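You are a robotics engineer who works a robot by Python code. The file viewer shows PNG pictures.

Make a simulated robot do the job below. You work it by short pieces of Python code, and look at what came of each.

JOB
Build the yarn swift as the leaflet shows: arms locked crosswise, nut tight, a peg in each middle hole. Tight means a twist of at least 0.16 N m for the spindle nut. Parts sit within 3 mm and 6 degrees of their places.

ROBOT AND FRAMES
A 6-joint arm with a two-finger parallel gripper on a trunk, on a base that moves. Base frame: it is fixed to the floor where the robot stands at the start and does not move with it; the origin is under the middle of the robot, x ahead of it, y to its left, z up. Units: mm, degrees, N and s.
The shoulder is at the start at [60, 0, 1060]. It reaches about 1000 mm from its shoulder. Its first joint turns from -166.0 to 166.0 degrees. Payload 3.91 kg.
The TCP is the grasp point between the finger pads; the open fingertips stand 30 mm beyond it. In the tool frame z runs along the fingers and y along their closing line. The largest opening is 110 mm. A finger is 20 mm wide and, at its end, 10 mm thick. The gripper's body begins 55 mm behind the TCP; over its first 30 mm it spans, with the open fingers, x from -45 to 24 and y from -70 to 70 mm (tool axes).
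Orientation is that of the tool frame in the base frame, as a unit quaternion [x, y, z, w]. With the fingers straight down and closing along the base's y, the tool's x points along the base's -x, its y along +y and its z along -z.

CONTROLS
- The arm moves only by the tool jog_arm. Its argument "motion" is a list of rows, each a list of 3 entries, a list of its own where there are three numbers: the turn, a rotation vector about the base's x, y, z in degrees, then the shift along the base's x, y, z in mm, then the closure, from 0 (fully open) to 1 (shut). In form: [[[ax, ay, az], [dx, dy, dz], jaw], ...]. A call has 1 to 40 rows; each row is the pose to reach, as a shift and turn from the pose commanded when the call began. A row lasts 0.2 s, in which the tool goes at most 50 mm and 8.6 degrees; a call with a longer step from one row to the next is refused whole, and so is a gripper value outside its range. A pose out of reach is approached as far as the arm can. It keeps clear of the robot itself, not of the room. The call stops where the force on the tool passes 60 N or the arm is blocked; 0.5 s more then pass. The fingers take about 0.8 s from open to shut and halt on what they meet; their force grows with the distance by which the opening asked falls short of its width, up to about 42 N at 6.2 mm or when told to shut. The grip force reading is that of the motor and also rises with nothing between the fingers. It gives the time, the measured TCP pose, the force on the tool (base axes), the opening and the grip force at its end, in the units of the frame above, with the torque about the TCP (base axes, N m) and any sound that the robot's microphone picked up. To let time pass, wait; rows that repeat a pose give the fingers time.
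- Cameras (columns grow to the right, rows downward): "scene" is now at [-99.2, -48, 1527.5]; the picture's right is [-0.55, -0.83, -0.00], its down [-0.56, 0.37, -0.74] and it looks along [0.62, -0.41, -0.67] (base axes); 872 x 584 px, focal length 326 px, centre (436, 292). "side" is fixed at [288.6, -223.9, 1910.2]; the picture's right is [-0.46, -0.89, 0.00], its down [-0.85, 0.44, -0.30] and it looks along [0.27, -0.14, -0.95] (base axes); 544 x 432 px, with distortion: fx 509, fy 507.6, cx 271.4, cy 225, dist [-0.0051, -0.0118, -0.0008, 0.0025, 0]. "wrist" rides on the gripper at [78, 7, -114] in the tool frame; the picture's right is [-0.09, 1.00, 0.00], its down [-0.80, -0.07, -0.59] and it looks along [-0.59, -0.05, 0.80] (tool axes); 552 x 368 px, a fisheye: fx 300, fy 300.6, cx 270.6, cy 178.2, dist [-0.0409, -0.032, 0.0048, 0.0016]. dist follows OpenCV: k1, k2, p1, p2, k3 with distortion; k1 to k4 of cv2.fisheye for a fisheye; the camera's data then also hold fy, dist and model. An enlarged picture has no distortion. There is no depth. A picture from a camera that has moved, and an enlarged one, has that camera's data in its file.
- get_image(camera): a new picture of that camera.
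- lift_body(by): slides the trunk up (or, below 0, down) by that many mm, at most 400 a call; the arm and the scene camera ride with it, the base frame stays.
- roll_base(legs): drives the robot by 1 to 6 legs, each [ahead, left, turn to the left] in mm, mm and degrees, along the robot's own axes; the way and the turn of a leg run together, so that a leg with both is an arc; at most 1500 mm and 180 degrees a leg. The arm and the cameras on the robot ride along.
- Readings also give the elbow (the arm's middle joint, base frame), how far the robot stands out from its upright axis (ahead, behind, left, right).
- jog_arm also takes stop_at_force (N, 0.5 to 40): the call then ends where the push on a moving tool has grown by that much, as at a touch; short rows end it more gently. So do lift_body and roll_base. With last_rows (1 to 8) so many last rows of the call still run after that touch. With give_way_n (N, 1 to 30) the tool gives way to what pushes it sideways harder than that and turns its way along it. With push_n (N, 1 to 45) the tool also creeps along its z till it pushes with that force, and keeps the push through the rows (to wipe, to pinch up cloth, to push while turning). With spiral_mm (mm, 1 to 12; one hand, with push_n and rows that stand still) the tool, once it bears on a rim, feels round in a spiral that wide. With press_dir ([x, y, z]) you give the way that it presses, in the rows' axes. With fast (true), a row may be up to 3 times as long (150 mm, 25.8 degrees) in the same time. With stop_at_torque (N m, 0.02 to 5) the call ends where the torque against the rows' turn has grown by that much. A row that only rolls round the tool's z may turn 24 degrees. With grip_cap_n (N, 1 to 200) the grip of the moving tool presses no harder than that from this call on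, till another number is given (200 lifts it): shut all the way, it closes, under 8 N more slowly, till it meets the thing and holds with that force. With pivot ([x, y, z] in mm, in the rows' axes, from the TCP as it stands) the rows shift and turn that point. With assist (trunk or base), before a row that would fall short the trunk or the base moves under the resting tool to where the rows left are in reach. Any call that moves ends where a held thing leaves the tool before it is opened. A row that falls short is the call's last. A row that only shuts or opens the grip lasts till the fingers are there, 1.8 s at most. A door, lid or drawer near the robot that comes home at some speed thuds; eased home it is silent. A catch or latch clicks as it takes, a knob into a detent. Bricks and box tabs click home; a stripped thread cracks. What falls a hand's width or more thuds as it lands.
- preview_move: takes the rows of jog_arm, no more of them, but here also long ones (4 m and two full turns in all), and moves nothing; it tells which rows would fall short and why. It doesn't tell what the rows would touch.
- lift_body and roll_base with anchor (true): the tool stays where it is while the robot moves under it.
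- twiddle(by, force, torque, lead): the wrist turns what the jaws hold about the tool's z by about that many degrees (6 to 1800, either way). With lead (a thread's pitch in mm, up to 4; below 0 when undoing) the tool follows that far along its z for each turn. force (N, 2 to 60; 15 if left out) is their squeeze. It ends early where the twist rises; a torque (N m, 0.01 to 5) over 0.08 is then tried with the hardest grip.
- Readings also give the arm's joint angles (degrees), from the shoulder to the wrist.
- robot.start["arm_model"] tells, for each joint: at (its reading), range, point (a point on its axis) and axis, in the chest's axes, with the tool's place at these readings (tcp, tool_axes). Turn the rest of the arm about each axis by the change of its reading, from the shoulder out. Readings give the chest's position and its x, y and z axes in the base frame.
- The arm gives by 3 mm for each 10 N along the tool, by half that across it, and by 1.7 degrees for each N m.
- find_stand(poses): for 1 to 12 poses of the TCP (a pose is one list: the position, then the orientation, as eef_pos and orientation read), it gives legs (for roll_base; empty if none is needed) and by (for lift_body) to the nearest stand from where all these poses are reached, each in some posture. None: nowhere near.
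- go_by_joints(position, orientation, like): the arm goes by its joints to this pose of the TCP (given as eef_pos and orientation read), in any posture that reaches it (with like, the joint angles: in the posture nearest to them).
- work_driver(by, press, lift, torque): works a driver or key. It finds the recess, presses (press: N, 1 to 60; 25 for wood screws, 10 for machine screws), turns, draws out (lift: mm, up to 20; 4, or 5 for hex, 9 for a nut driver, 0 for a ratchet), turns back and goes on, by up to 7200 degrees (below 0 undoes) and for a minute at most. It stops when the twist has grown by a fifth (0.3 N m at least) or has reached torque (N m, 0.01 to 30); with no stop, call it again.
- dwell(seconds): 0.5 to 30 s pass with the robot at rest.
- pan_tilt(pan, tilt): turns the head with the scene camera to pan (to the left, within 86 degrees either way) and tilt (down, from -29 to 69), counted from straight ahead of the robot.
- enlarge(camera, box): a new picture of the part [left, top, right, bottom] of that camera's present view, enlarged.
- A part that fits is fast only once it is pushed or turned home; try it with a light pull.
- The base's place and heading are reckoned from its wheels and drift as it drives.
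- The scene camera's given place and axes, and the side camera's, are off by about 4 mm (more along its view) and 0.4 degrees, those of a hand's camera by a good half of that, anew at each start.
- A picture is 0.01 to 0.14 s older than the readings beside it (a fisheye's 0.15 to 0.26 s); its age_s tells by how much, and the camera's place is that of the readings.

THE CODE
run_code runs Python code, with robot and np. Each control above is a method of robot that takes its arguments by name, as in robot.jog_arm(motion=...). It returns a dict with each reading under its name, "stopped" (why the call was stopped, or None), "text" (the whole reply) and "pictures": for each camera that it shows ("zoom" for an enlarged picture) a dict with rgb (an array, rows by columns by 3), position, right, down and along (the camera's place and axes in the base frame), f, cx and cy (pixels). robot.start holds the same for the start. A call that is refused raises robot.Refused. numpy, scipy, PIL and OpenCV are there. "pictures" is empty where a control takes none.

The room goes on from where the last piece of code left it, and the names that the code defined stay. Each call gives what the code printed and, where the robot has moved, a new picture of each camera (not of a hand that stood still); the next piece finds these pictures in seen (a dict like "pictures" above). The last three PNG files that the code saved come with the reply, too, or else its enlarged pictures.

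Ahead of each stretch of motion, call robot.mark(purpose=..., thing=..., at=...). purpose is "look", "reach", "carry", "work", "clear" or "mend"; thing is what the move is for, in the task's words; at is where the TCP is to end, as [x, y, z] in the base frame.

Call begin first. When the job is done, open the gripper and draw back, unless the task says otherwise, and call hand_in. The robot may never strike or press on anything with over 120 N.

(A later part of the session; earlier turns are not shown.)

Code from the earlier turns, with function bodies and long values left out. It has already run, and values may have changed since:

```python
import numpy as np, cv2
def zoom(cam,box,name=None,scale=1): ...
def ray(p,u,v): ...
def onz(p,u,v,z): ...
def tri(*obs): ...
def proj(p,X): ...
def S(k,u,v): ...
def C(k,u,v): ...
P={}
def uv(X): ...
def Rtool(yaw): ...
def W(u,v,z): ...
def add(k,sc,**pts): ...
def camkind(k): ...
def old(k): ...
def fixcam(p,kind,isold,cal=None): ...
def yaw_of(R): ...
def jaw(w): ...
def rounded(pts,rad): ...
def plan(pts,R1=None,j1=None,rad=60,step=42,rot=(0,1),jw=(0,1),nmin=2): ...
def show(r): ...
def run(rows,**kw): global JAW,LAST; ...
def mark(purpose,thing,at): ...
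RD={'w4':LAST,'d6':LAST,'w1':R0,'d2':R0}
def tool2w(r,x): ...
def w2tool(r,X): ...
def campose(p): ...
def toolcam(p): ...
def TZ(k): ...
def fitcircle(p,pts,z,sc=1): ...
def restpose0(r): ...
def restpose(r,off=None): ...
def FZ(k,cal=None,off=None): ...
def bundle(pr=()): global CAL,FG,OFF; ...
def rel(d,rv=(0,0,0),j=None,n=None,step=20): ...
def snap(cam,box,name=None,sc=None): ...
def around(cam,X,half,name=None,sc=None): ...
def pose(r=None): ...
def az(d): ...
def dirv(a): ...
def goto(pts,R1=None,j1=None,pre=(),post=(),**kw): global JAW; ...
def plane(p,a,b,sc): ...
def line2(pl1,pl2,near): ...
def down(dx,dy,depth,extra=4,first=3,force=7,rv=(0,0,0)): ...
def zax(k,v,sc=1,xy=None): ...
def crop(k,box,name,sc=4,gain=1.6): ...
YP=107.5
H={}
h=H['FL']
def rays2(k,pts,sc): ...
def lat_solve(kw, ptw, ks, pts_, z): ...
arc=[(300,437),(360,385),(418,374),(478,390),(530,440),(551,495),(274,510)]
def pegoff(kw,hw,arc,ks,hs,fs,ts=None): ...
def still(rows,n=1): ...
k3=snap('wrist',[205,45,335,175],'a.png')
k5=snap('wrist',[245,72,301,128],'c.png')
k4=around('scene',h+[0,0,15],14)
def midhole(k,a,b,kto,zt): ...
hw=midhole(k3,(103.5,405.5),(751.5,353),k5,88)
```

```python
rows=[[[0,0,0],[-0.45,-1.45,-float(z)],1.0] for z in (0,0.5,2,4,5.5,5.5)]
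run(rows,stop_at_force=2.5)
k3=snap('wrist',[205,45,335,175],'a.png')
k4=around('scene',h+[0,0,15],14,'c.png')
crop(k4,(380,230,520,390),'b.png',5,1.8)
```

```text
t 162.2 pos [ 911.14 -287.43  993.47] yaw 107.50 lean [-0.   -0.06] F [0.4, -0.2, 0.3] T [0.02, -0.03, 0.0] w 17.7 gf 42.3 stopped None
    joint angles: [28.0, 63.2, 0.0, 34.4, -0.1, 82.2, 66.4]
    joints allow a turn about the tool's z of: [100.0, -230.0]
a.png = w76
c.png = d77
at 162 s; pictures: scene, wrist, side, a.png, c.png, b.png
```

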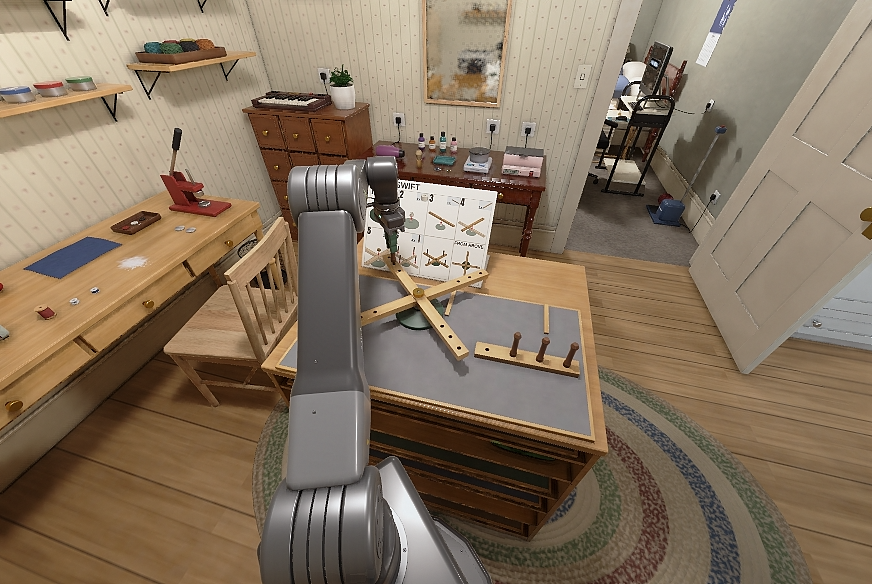

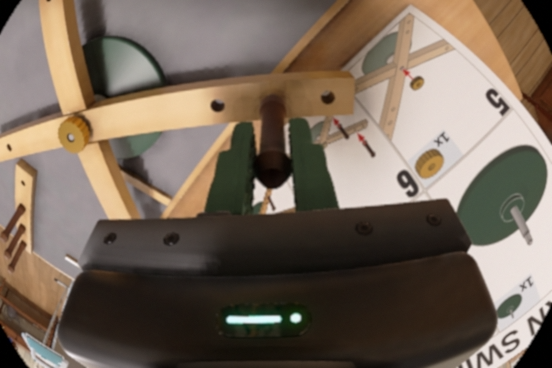

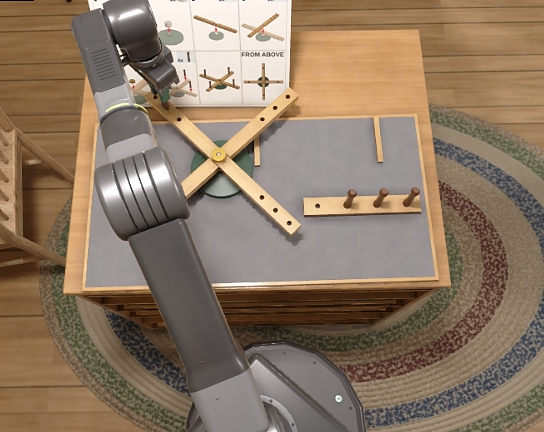

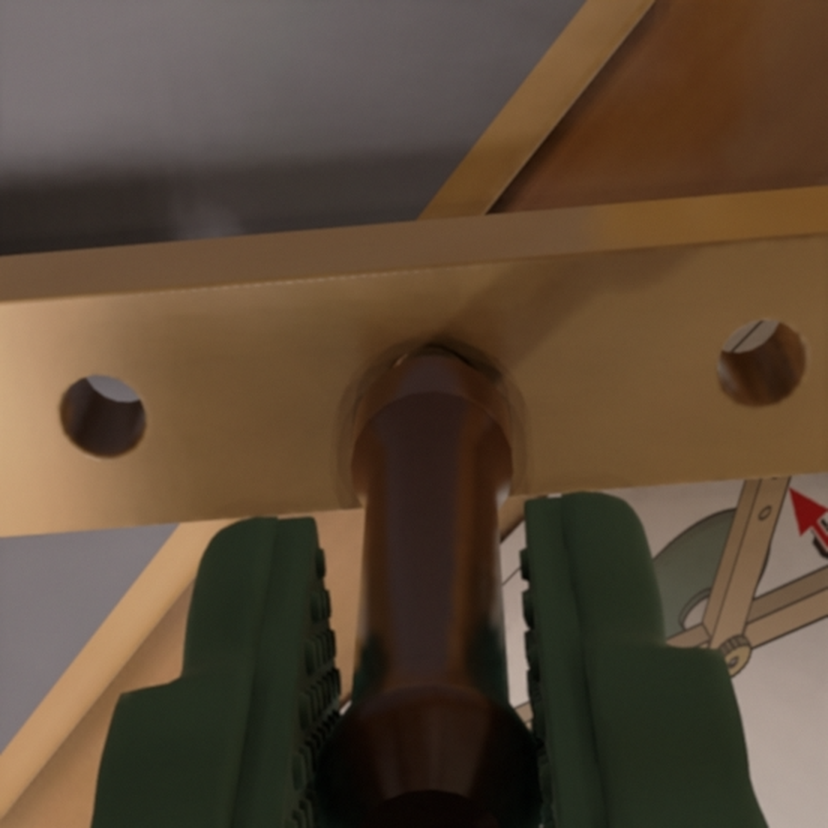

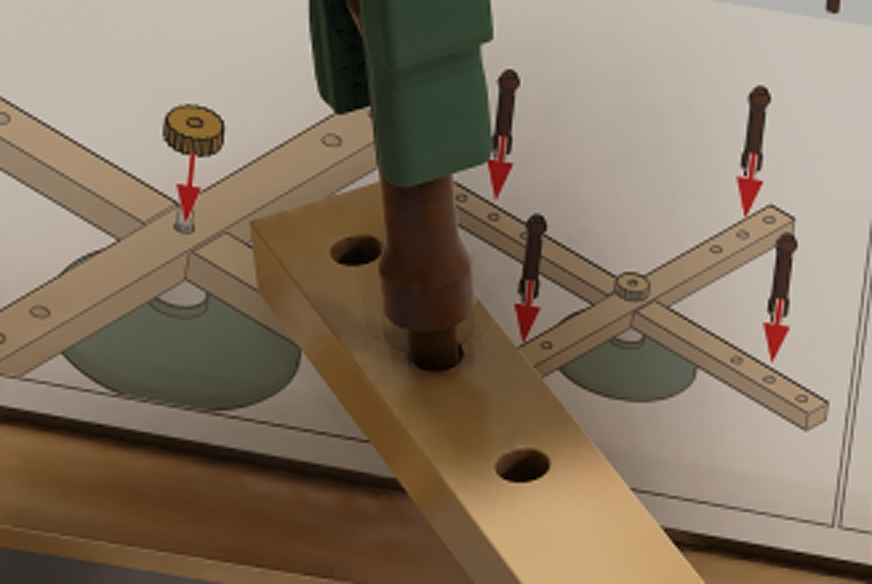

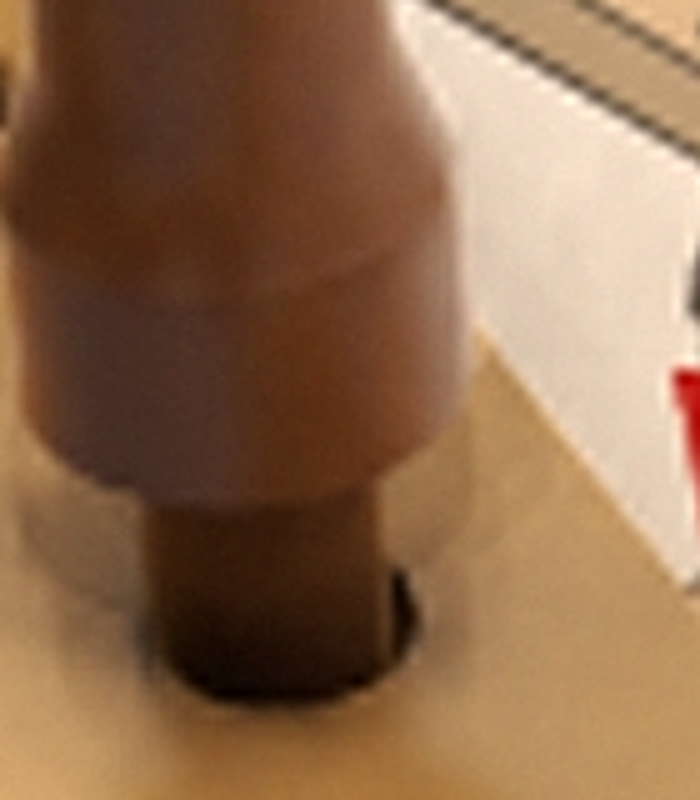

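```python
rows=[[[0,0,0],[0,-0.4,-float(z)],1.0] for z in (2,5,8,10,11,11)]
run(rows,stop_at_force=2.5)
k4=around('scene',h+[0,0,15],14,'c.png')
crop(k4,(380,230,520,390),'b.png',5,1.8)
```

```text
t 163.5 pos [ 912.09 -289.95  982.16] yaw 107.59 lean [ 0.11 -0.1 ] F [-0.3, -0.2, 0.0] T [-0.05, -0.02, -0.05] w 17.7 gf 42.1 stopped None
    joint angles: [28.1, 63.9, 0.0, 35.0, -0.1, 80.9, 66.3]
    joints allow a turn about the tool's z of: [100.0, -230.0]
c.png = d78
at 164 s; pictures: scene, wrist, side, c.png, b.png
```

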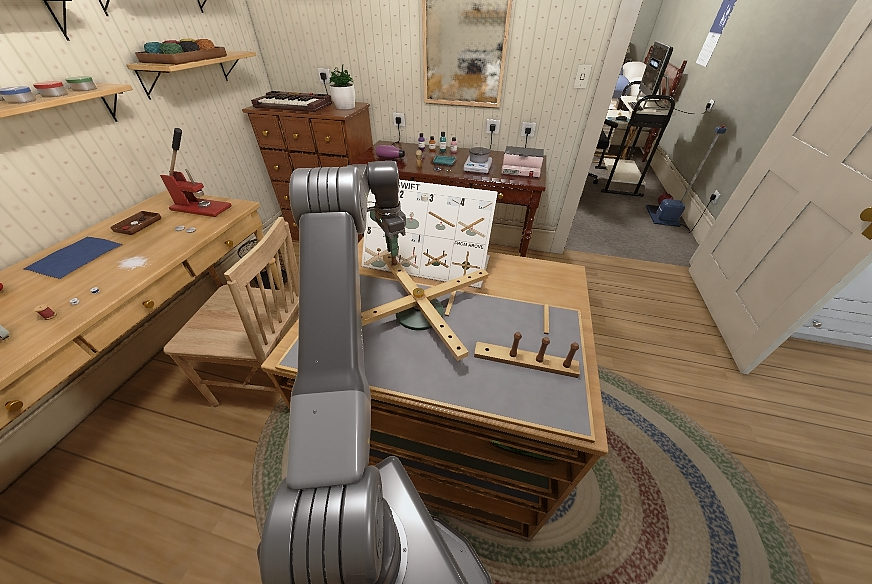

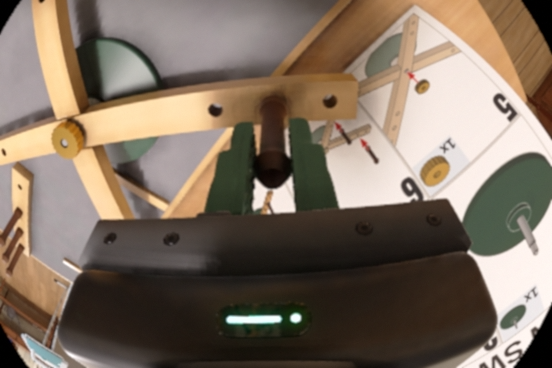

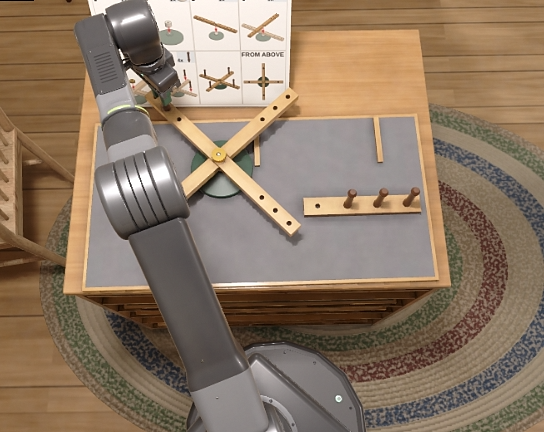

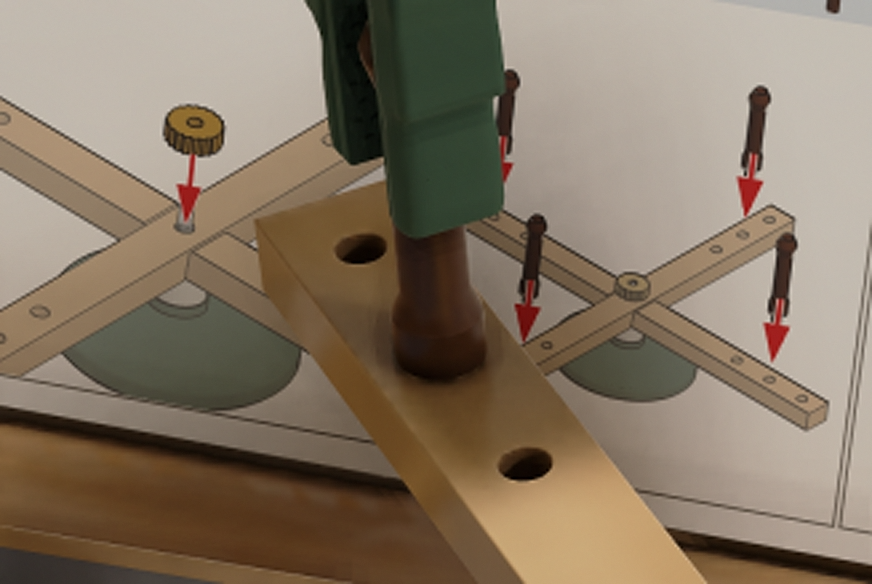

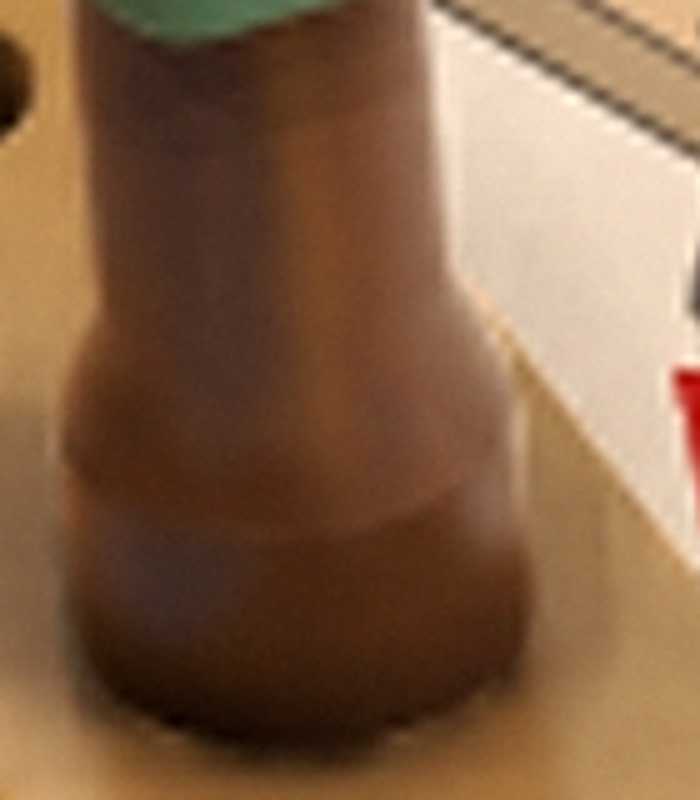

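```python
def goto(pts,R1=None,j1=None,hold=0,**kw):
    rows=plan(pts,R1,j1,**kw);rows+=[rows[-1]]*hold
    pv=robot.preview_move(motion=rows)['text']
    if 'every row is in reach' not in pv: raise Exception(pv)
    return run(rows)
def release_and_reach(g):
    p,R=pose()
    mark('clear','peg',[p[0],p[1],1035])
    run([[[0,0,0],[0,0,0],jaw(40)]])
    mark('reach','peg',[g[0],g[1],929])
    goto([[p[0],p[1],1062],[g[0],g[1],1025],[g[0],g[1],929]],Rtool(YP),jaw(40),rad=[36,48],hold=2)
    k1=snap('wrist',[195,65,345,215],'a.png');k3=snap('side',[125,55,315,245],'c.png');print(pose()[0],g)
    return k1,k3
k1,k3=release_and_reach(P['peg2'])
```

```text
t 164.3 pos [ 912.67 -290.49  982.76] yaw 107.58 lean [-0.06 -0.03] F [0.0, -0.7, 0.0] T [0.02, 0.01, 0.03] w 39.6 gf 0.1 stopped None
    mean force: [-0.01, -0.03, 0.06]
    joint angles: [28.2, 64.0, 0.0, 34.7, 0.0, 81.2, 66.3]
    joints allow a turn about the tool's z of: [100.0, -230.0]
t 168.2 pos [ 540.13 -544.65  929.69] yaw 107.56 lean [0.03 0.01] F [-0.3, -0.3, -0.5] T [-0.02, -0.01, 0.02] w 39.6 gf 0.1 stopped None
    mean force: [0.51, -0.21, -0.27]
    joint angles: [64.8, 44.4, 0.0, 85.1, 0.0, 50.4, 29.7]
    joints allow a turn about the tool's z of: [140.0, -200.0]
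a.png = w79
c.png = s80
[ 540.13 -544.65  929.69] [ 541.48 -544.51  938.11]
at 168 s; pictures: scene, wrist, side, a.png, c.png
```

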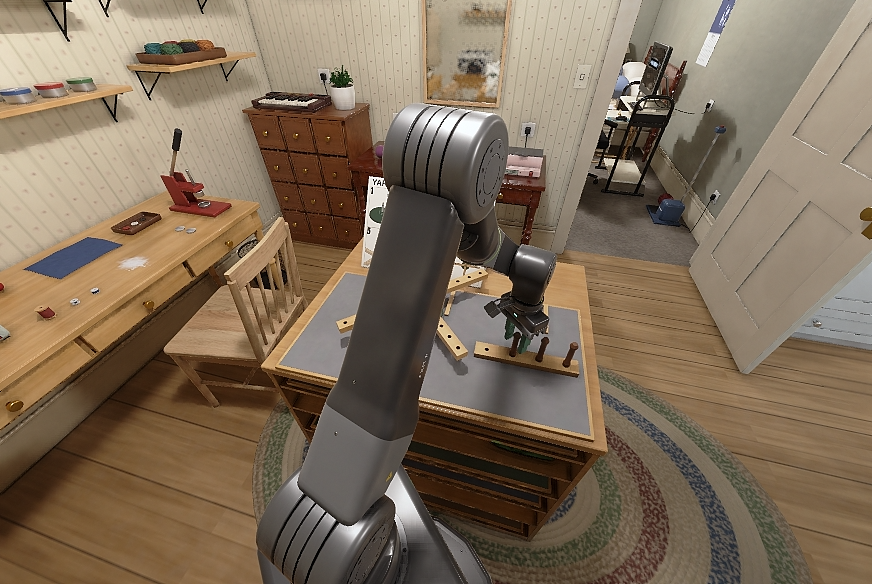

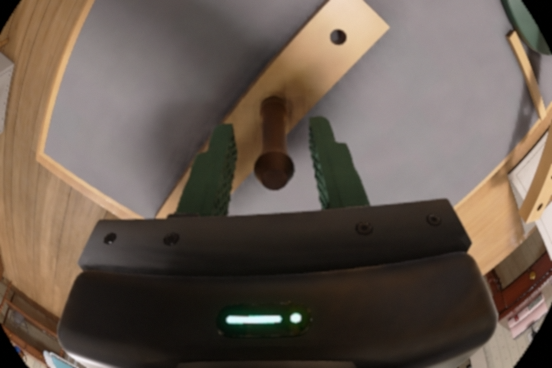

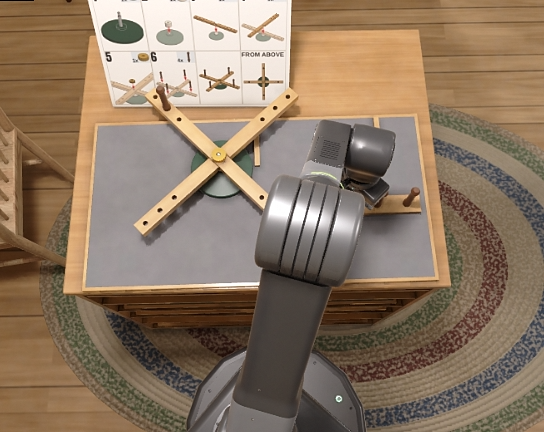

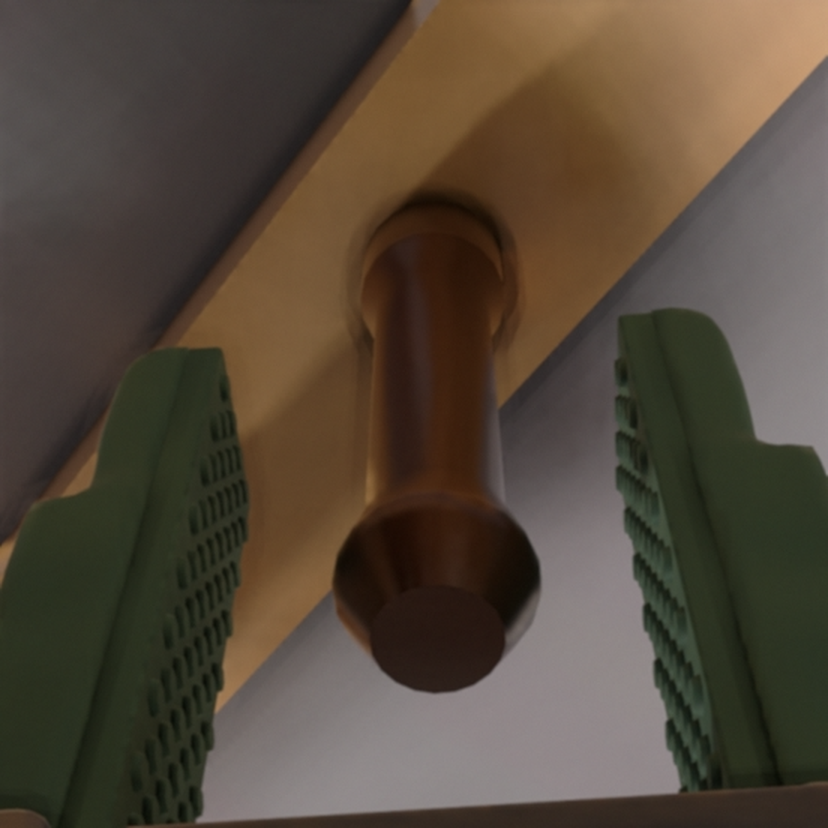

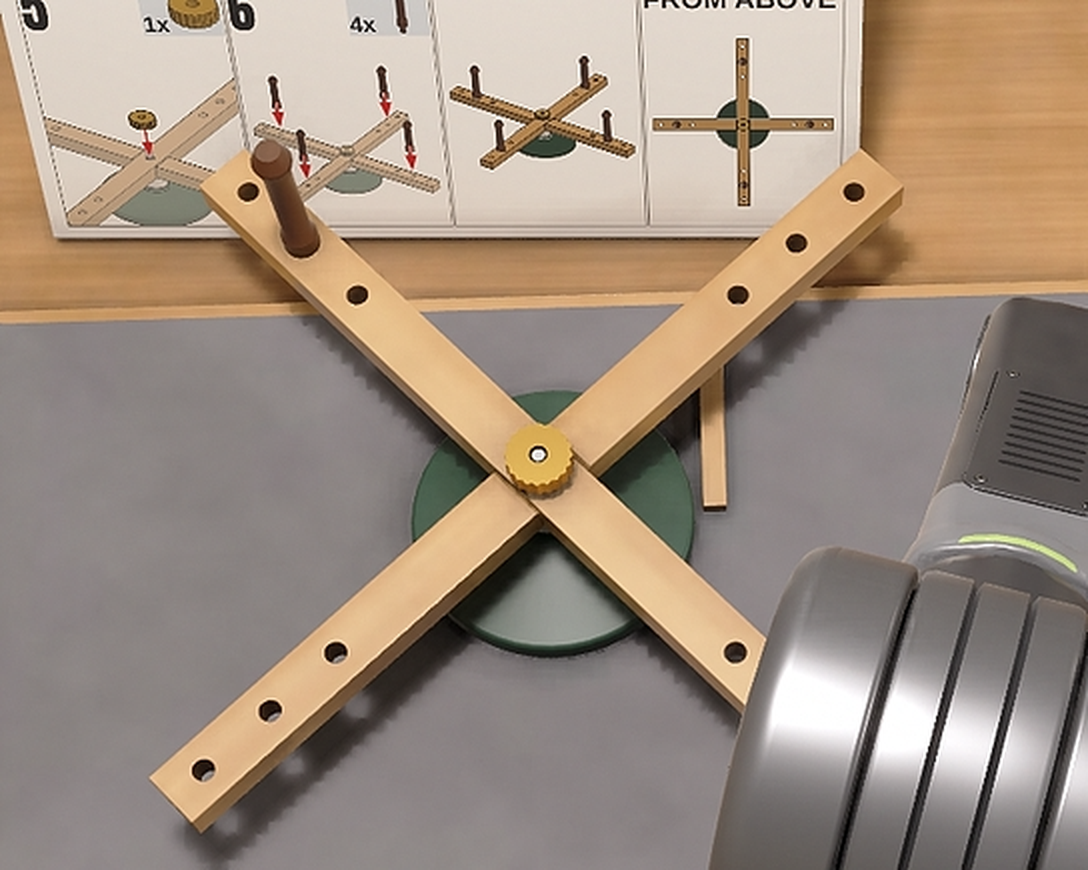

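```python
def grip_and_carry(k1,top,h,zc=1050,gap=6):
    p,R=pose();zt=p[2]-938.3
    t=onz(TZ(k1),top[0]/1.5,top[1]/1.5,zt);print('peg top in tool',t)
    d=R.apply([0,t[1],0]) if abs(t[1])>0.6 else np.zeros(3)
    r=run([[[0,0,0],[float(d[0]),float(d[1]),0.],jaw(30)],[[0,0,0],[float(d[0]),float(d[1]),0.],1.0]] if d.any() else [[[0,0,0],[0,0,0],1.0]])
    assert 13<r['gripper_width']<22
    p,R=pose();zf=81+zt;o=Rtool(YP).apply([t[0],0,0])
    mark('carry','peg',[h[0],h[1],910+zf])
    goto([[p[0],p[1],zc],[h[0]-o[0],h[1]-o[1],zc],[h[0]-o[0],h[1]-o[1],910+zf+14.5+gap]],Rtool(YP),1.0,rad=[50,30],step=38,hold=2)
    return look(h)
def look(h):
    k3=snap('wrist',[205,35,335,165],'a.png');k5=snap('wrist',[245,72,301,128],'c.png')
    k4=around('scene',h+[0,0,15],14)
    u,v=proj(FZ(k4),h);box=(int(u)-70,int(v)-130,int(u)+70,int(v)+40);crop(k4,box,'b.png',5,1.8);print('crop',box)
    return k3,k5,k4,box
H['NL']=onz(FZ(k3),270/2,711/2,910.3);H['FR']=onz(FZ(k3),796/2,242.5/2,910.3);print(H)
h=H['NL']
k3,k5,k4,box=grip_and_carry(k1,(437.5,639),h)
```

```text
{'FL': array([ 911.73, -290.11,  910.3 ]), 'FR': array([ 801.04, -502.72,  910.3 ]), 'NL': array([ 699.47, -179.09,  910.3 ]), 'NR': array([ 588.06, -391.71,  910.3 ])}
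peg top in tool [-1.26  0.8  -8.61]
t 170.1 pos [ 541.21 -544.03  929.07] yaw 107.53 lean [-0.14  0.04] F [-1.5, -0.2, 1.7] T [-0.02, 0.04, -0.01] w 17.4 gf 41.6 stopped None
    joint angles: [64.6, 44.4, 0.0, 85.0, 0.0, 50.6, 29.9]
    joints allow a turn about the tool's z of: [140.0, -200.0]
t 174.6 pos [ 699.87 -177.33 1003.45] yaw 107.50 lean [-0.15  0.04] F [0.0, 1.4, 0.1] T [0.03, -0.01, -0.02] w 17.4 gf 42.2 stopped None
    mean force: [0.13, 0.06, -0.16]
    joint angles: [17.8, 35.2, 0.0, 86.5, 0.0, 58.3, 76.6]
    joints allow a turn about the tool's z of: [90.0, -250.0]
a.png = w81
c.png = w82
None = d83
crop (378, 220, 518, 390)
at 175 s; pictures: scene, wrist, side, a.png, c.png, b.png
```

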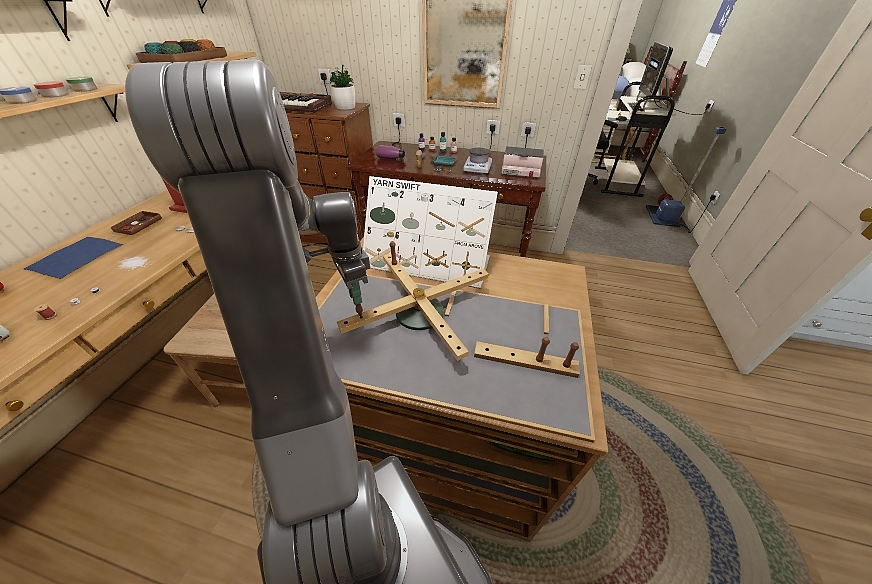

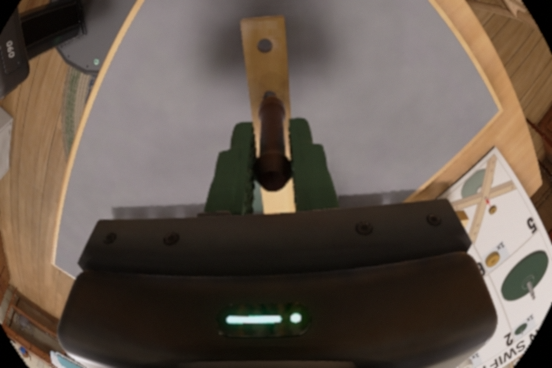

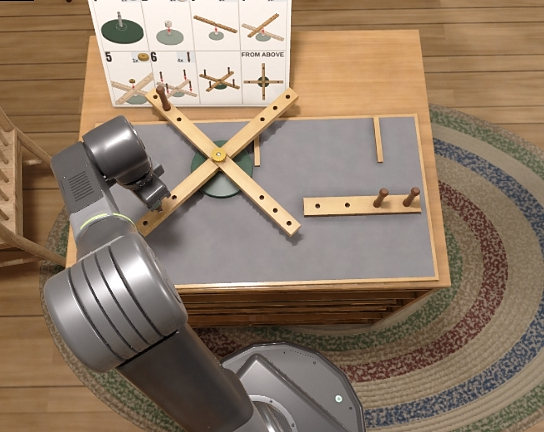

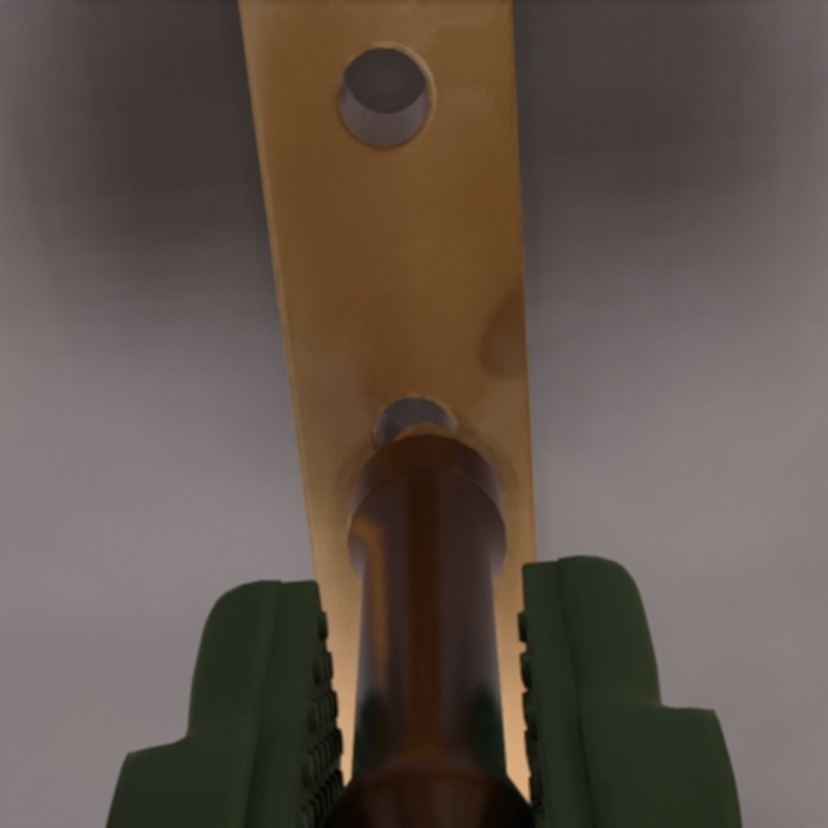

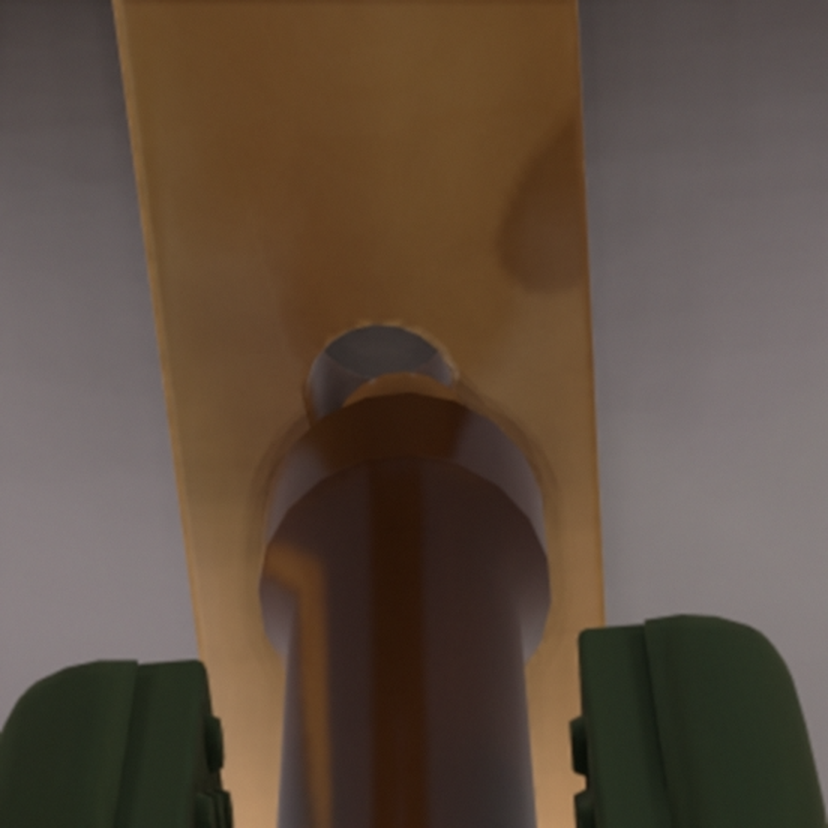

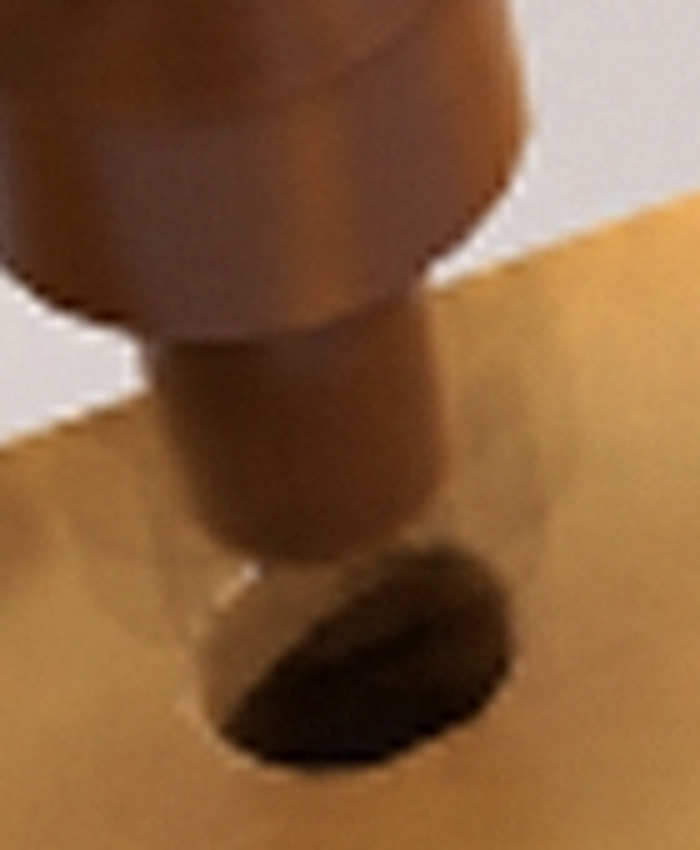

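```python
def cr(box,u,v): return (box[0]+u/5,box[1]+v/5)
print(onz(TZ(k3),387/1.5,96/1.5,93.5),onz(TZ(k5),383/1.5,400/1.5,93.5))
arc=[(268,505),(290,455),(345,405),(405,393),(470,408),(520,460),(543,510)]
d=pegoff(k5,(383,400),arc,k4,cr(box,355,657),cr(box,258,160),cr(box,312,460))
```

```text
[38.31 -1.05 93.5 ] [-2.04 -1.45 93.5 ]
foot in tool [-1.95 -0.03] 17.57 0.12 hole [ 698.77 -179.27  910.9 ] [0.01, 0.01] foot [ 700.32 -179.3   932.03] [0.19, 0.19] tri diff [ -1.55   0.02 -21.13]
lateral diff [-1.53  0.19]
lateral diff tenon [-1.45 -0.16]
wrist only [ -1.46  -0.16 -21.13]
at 175 s; pictures: none, as the robot has not moved
```

```python
run(still(rel([-1.5,-0.05,-4.6],n=3),2))
k3,k5,k4,box=look(h)
```

```text
t 175.7 pos [ 697.73 -177.1   999.21] yaw 107.50 lean [-0.12  0.08] F [-0.2, -0.7, -0.5] T [-0.02, 0.03, 0.01] w 17.4 gf 42.2 stopped None
    mean force: [-0.12, -0.37, -0.22]
    joint angles: [17.7, 35.3, 0.0, 87.1, 0.0, 57.6, 76.7]
    joints allow a turn about the tool's z of: [90.0, -250.0]
a.png = w84
c.png = w85
None = d86
crop (378, 220, 518, 390)
at 176 s; pictures: scene, wrist, side, a.png, c.png, b.png
```

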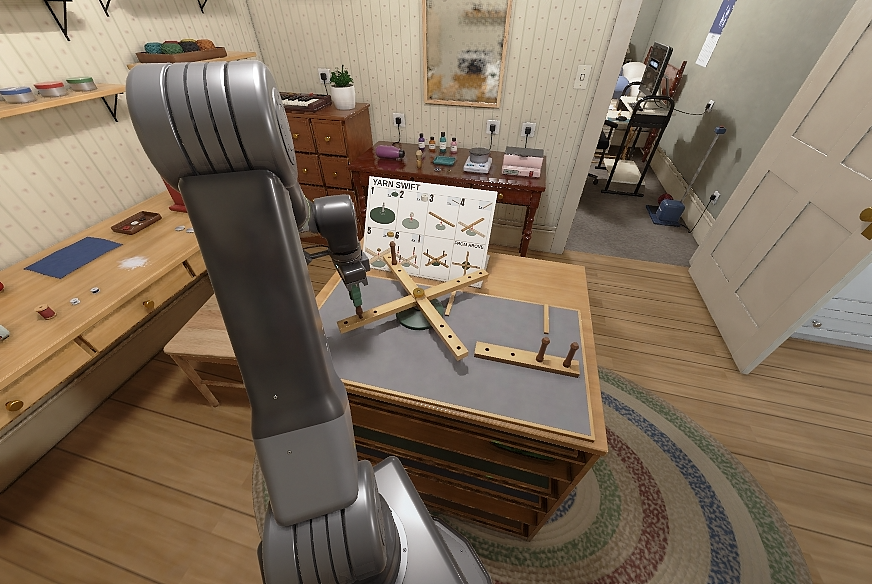

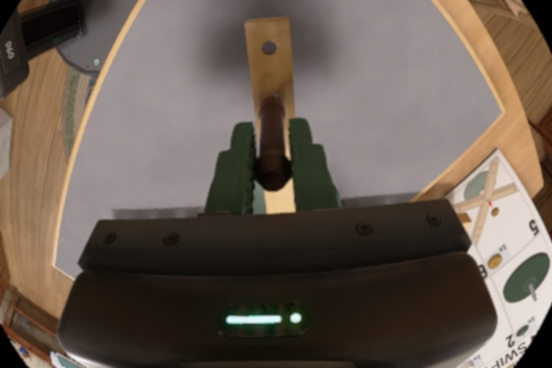

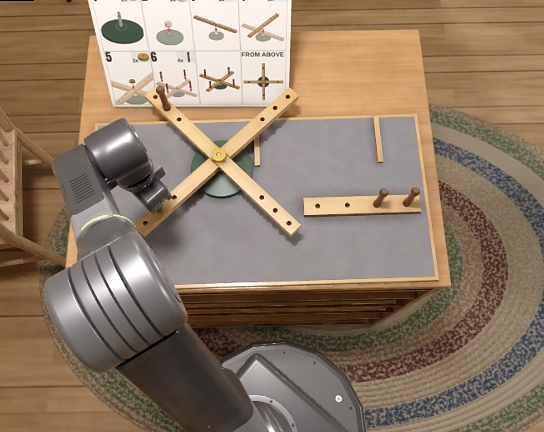

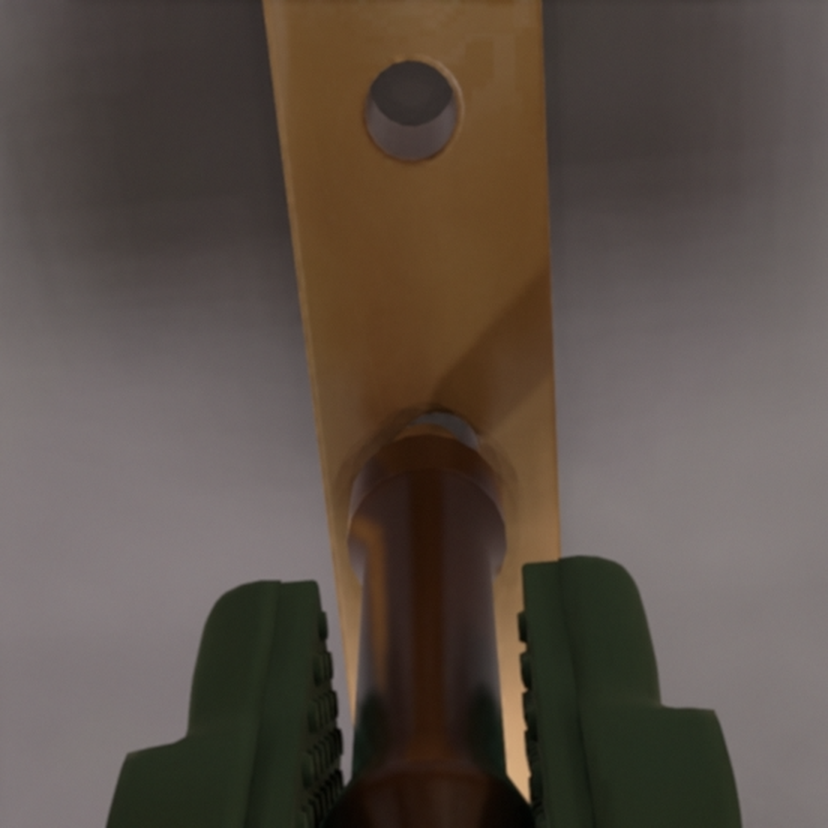

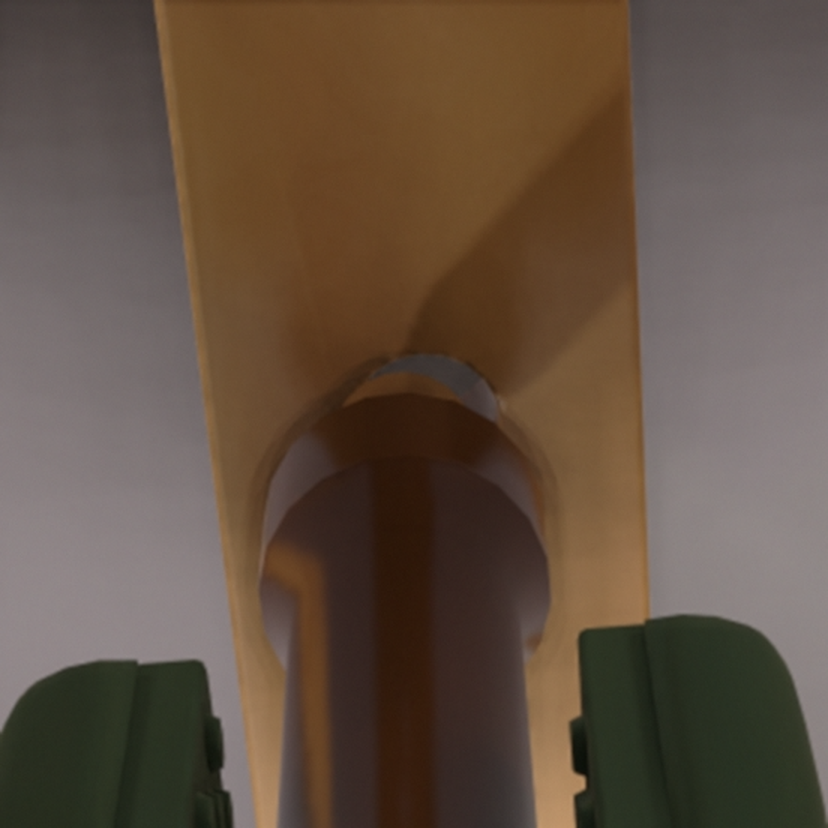

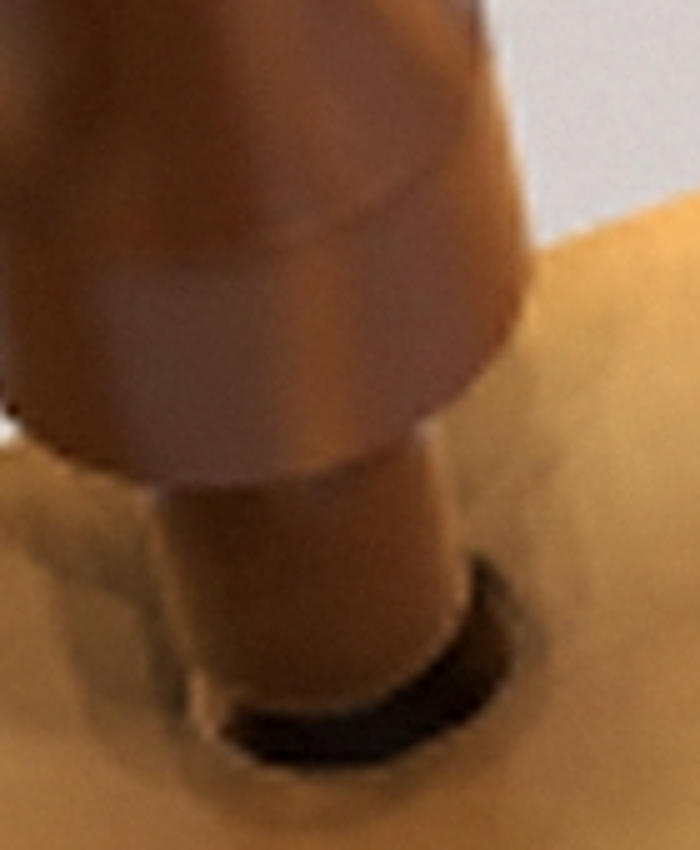

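```python
print(onz(TZ(k3),413/1.5,110/1.5,89),onz(TZ(k5),425/1.5,430/1.5,89))
d=pegoff(k5,(425,430),arc,k4,cr(box,355,657),cr(box,262,305),cr(box,325,610))
assert np.linalg.norm(d[:2])<2
rows=[[[0,0,0],[float(0.8*d[0]),float(0.8*d[1]),-float(z)],1.0] for z in (0,0.5,2,4,6,6)]
run(rows,stop_at_force=2.5)
k3,k5,k4,box=look(h)
```

```text
[37.5   1.86 89.  ] [-2.67  1.4  89.  ]
foot in tool [-1.95 -0.03] 17.57 0.12 hole [ 699.67 -179.11  910.04] [0.05, 0.05] foot [ 698.11 -178.77  927.92] [0.01, 0.01] tri diff [  1.56  -0.34 -17.88]
lateral diff [ 1.57 -0.31]
lateral diff tenon [ 1.59 -0.43]
wrist only [  1.58  -0.37 -17.89]
t 177.1 pos [ 697.51 -177.65  992.97] yaw 107.54 lean [-0.21  0.06] F [0.9, 1.3, -0.2] T [0.01, 0.0, 0.01] w 17.4 gf 42.1 stopped None
    joint angles: [17.8, 35.9, 0.0, 87.3, 0.0, 56.8, 76.6]
    joints allow a turn about the tool's z of: [90.0, -250.0]
a.png = w87
c.png = w88
None = d89
crop (378, 220, 518, 390)
at 177 s; pictures: scene, wrist, side, a.png, c.png, b.png
```

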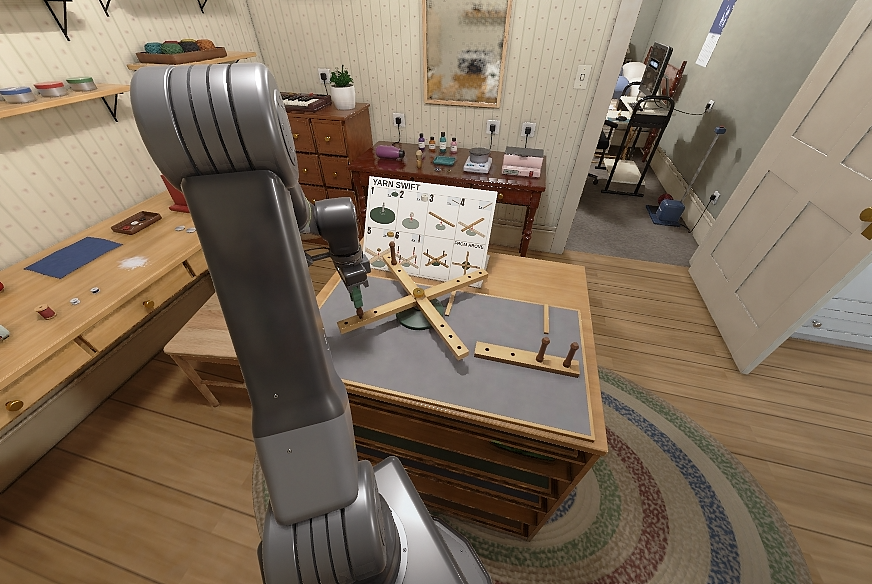

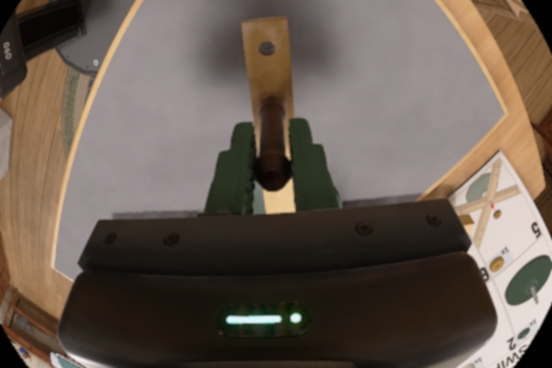

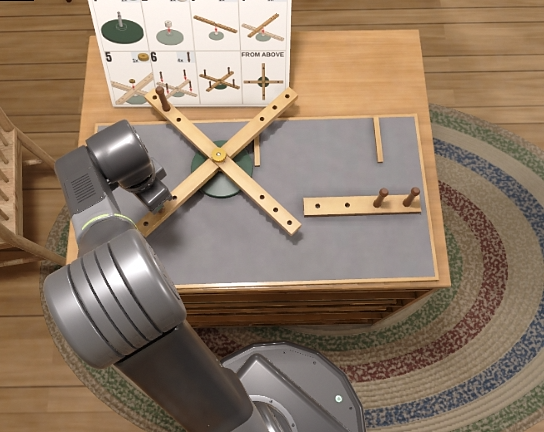

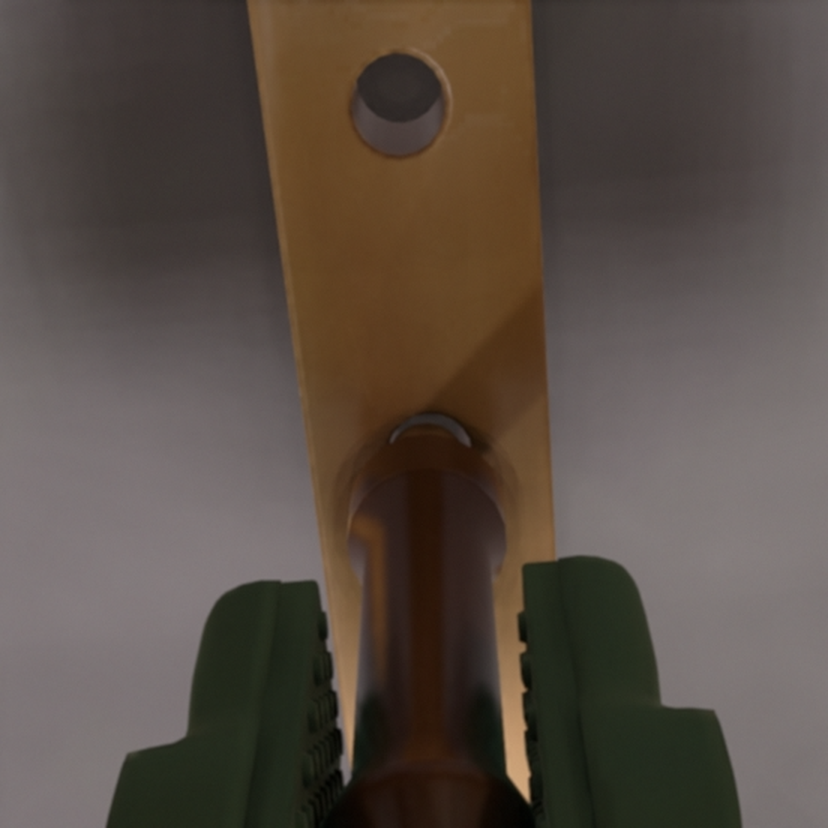

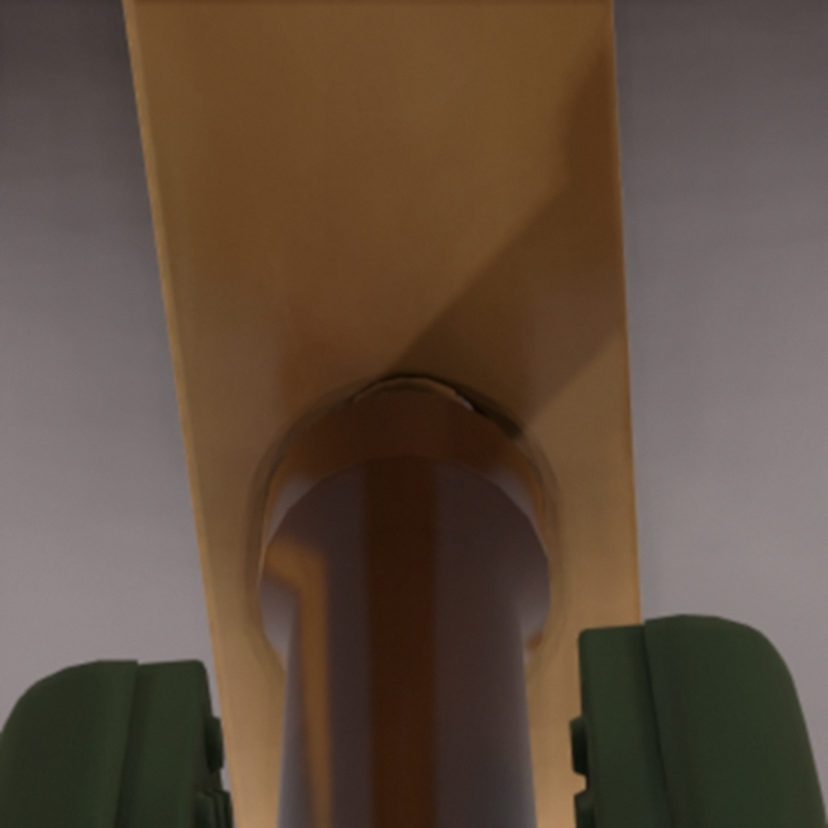

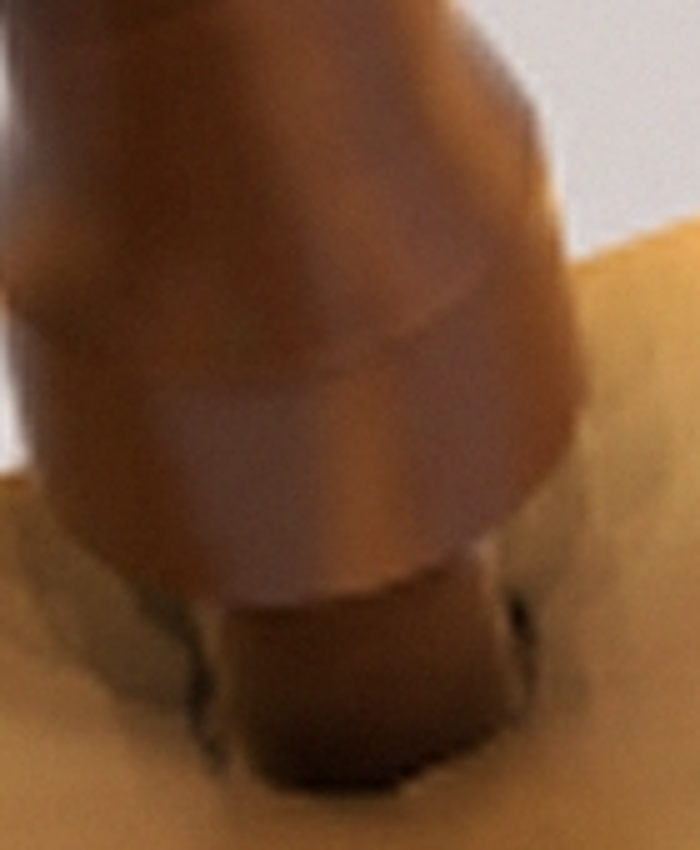

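```python
rows=[[[0,0,0],[0.3,0,-float(z)],1.0] for z in (2,5,8,10.5,11.5,11.5)]
run(rows,stop_at_force=2.5)
k4=around('scene',h+[0,0,15],14,'c.png');crop(k4,(box[0],box[1]+20,box[2],box[3]+20),'b.png',5,1.8)
```

```text
t 178.6 pos [ 700.78 -176.87  980.94] yaw 107.54 lean [-0.15  0.02] F [0.0, -0.1, 0.8] T [-0.1, 0.0, 0.04] w 17.4 gf 42.1 stopped None
    joint angles: [17.7, 37.1, 0.0, 87.7, 0.0, 55.2, 76.7]
    joints allow a turn about the tool's z of: [90.0, -250.0]
c.png = d90
at 179 s; pictures: scene, wrist, side, c.png, b.png
```

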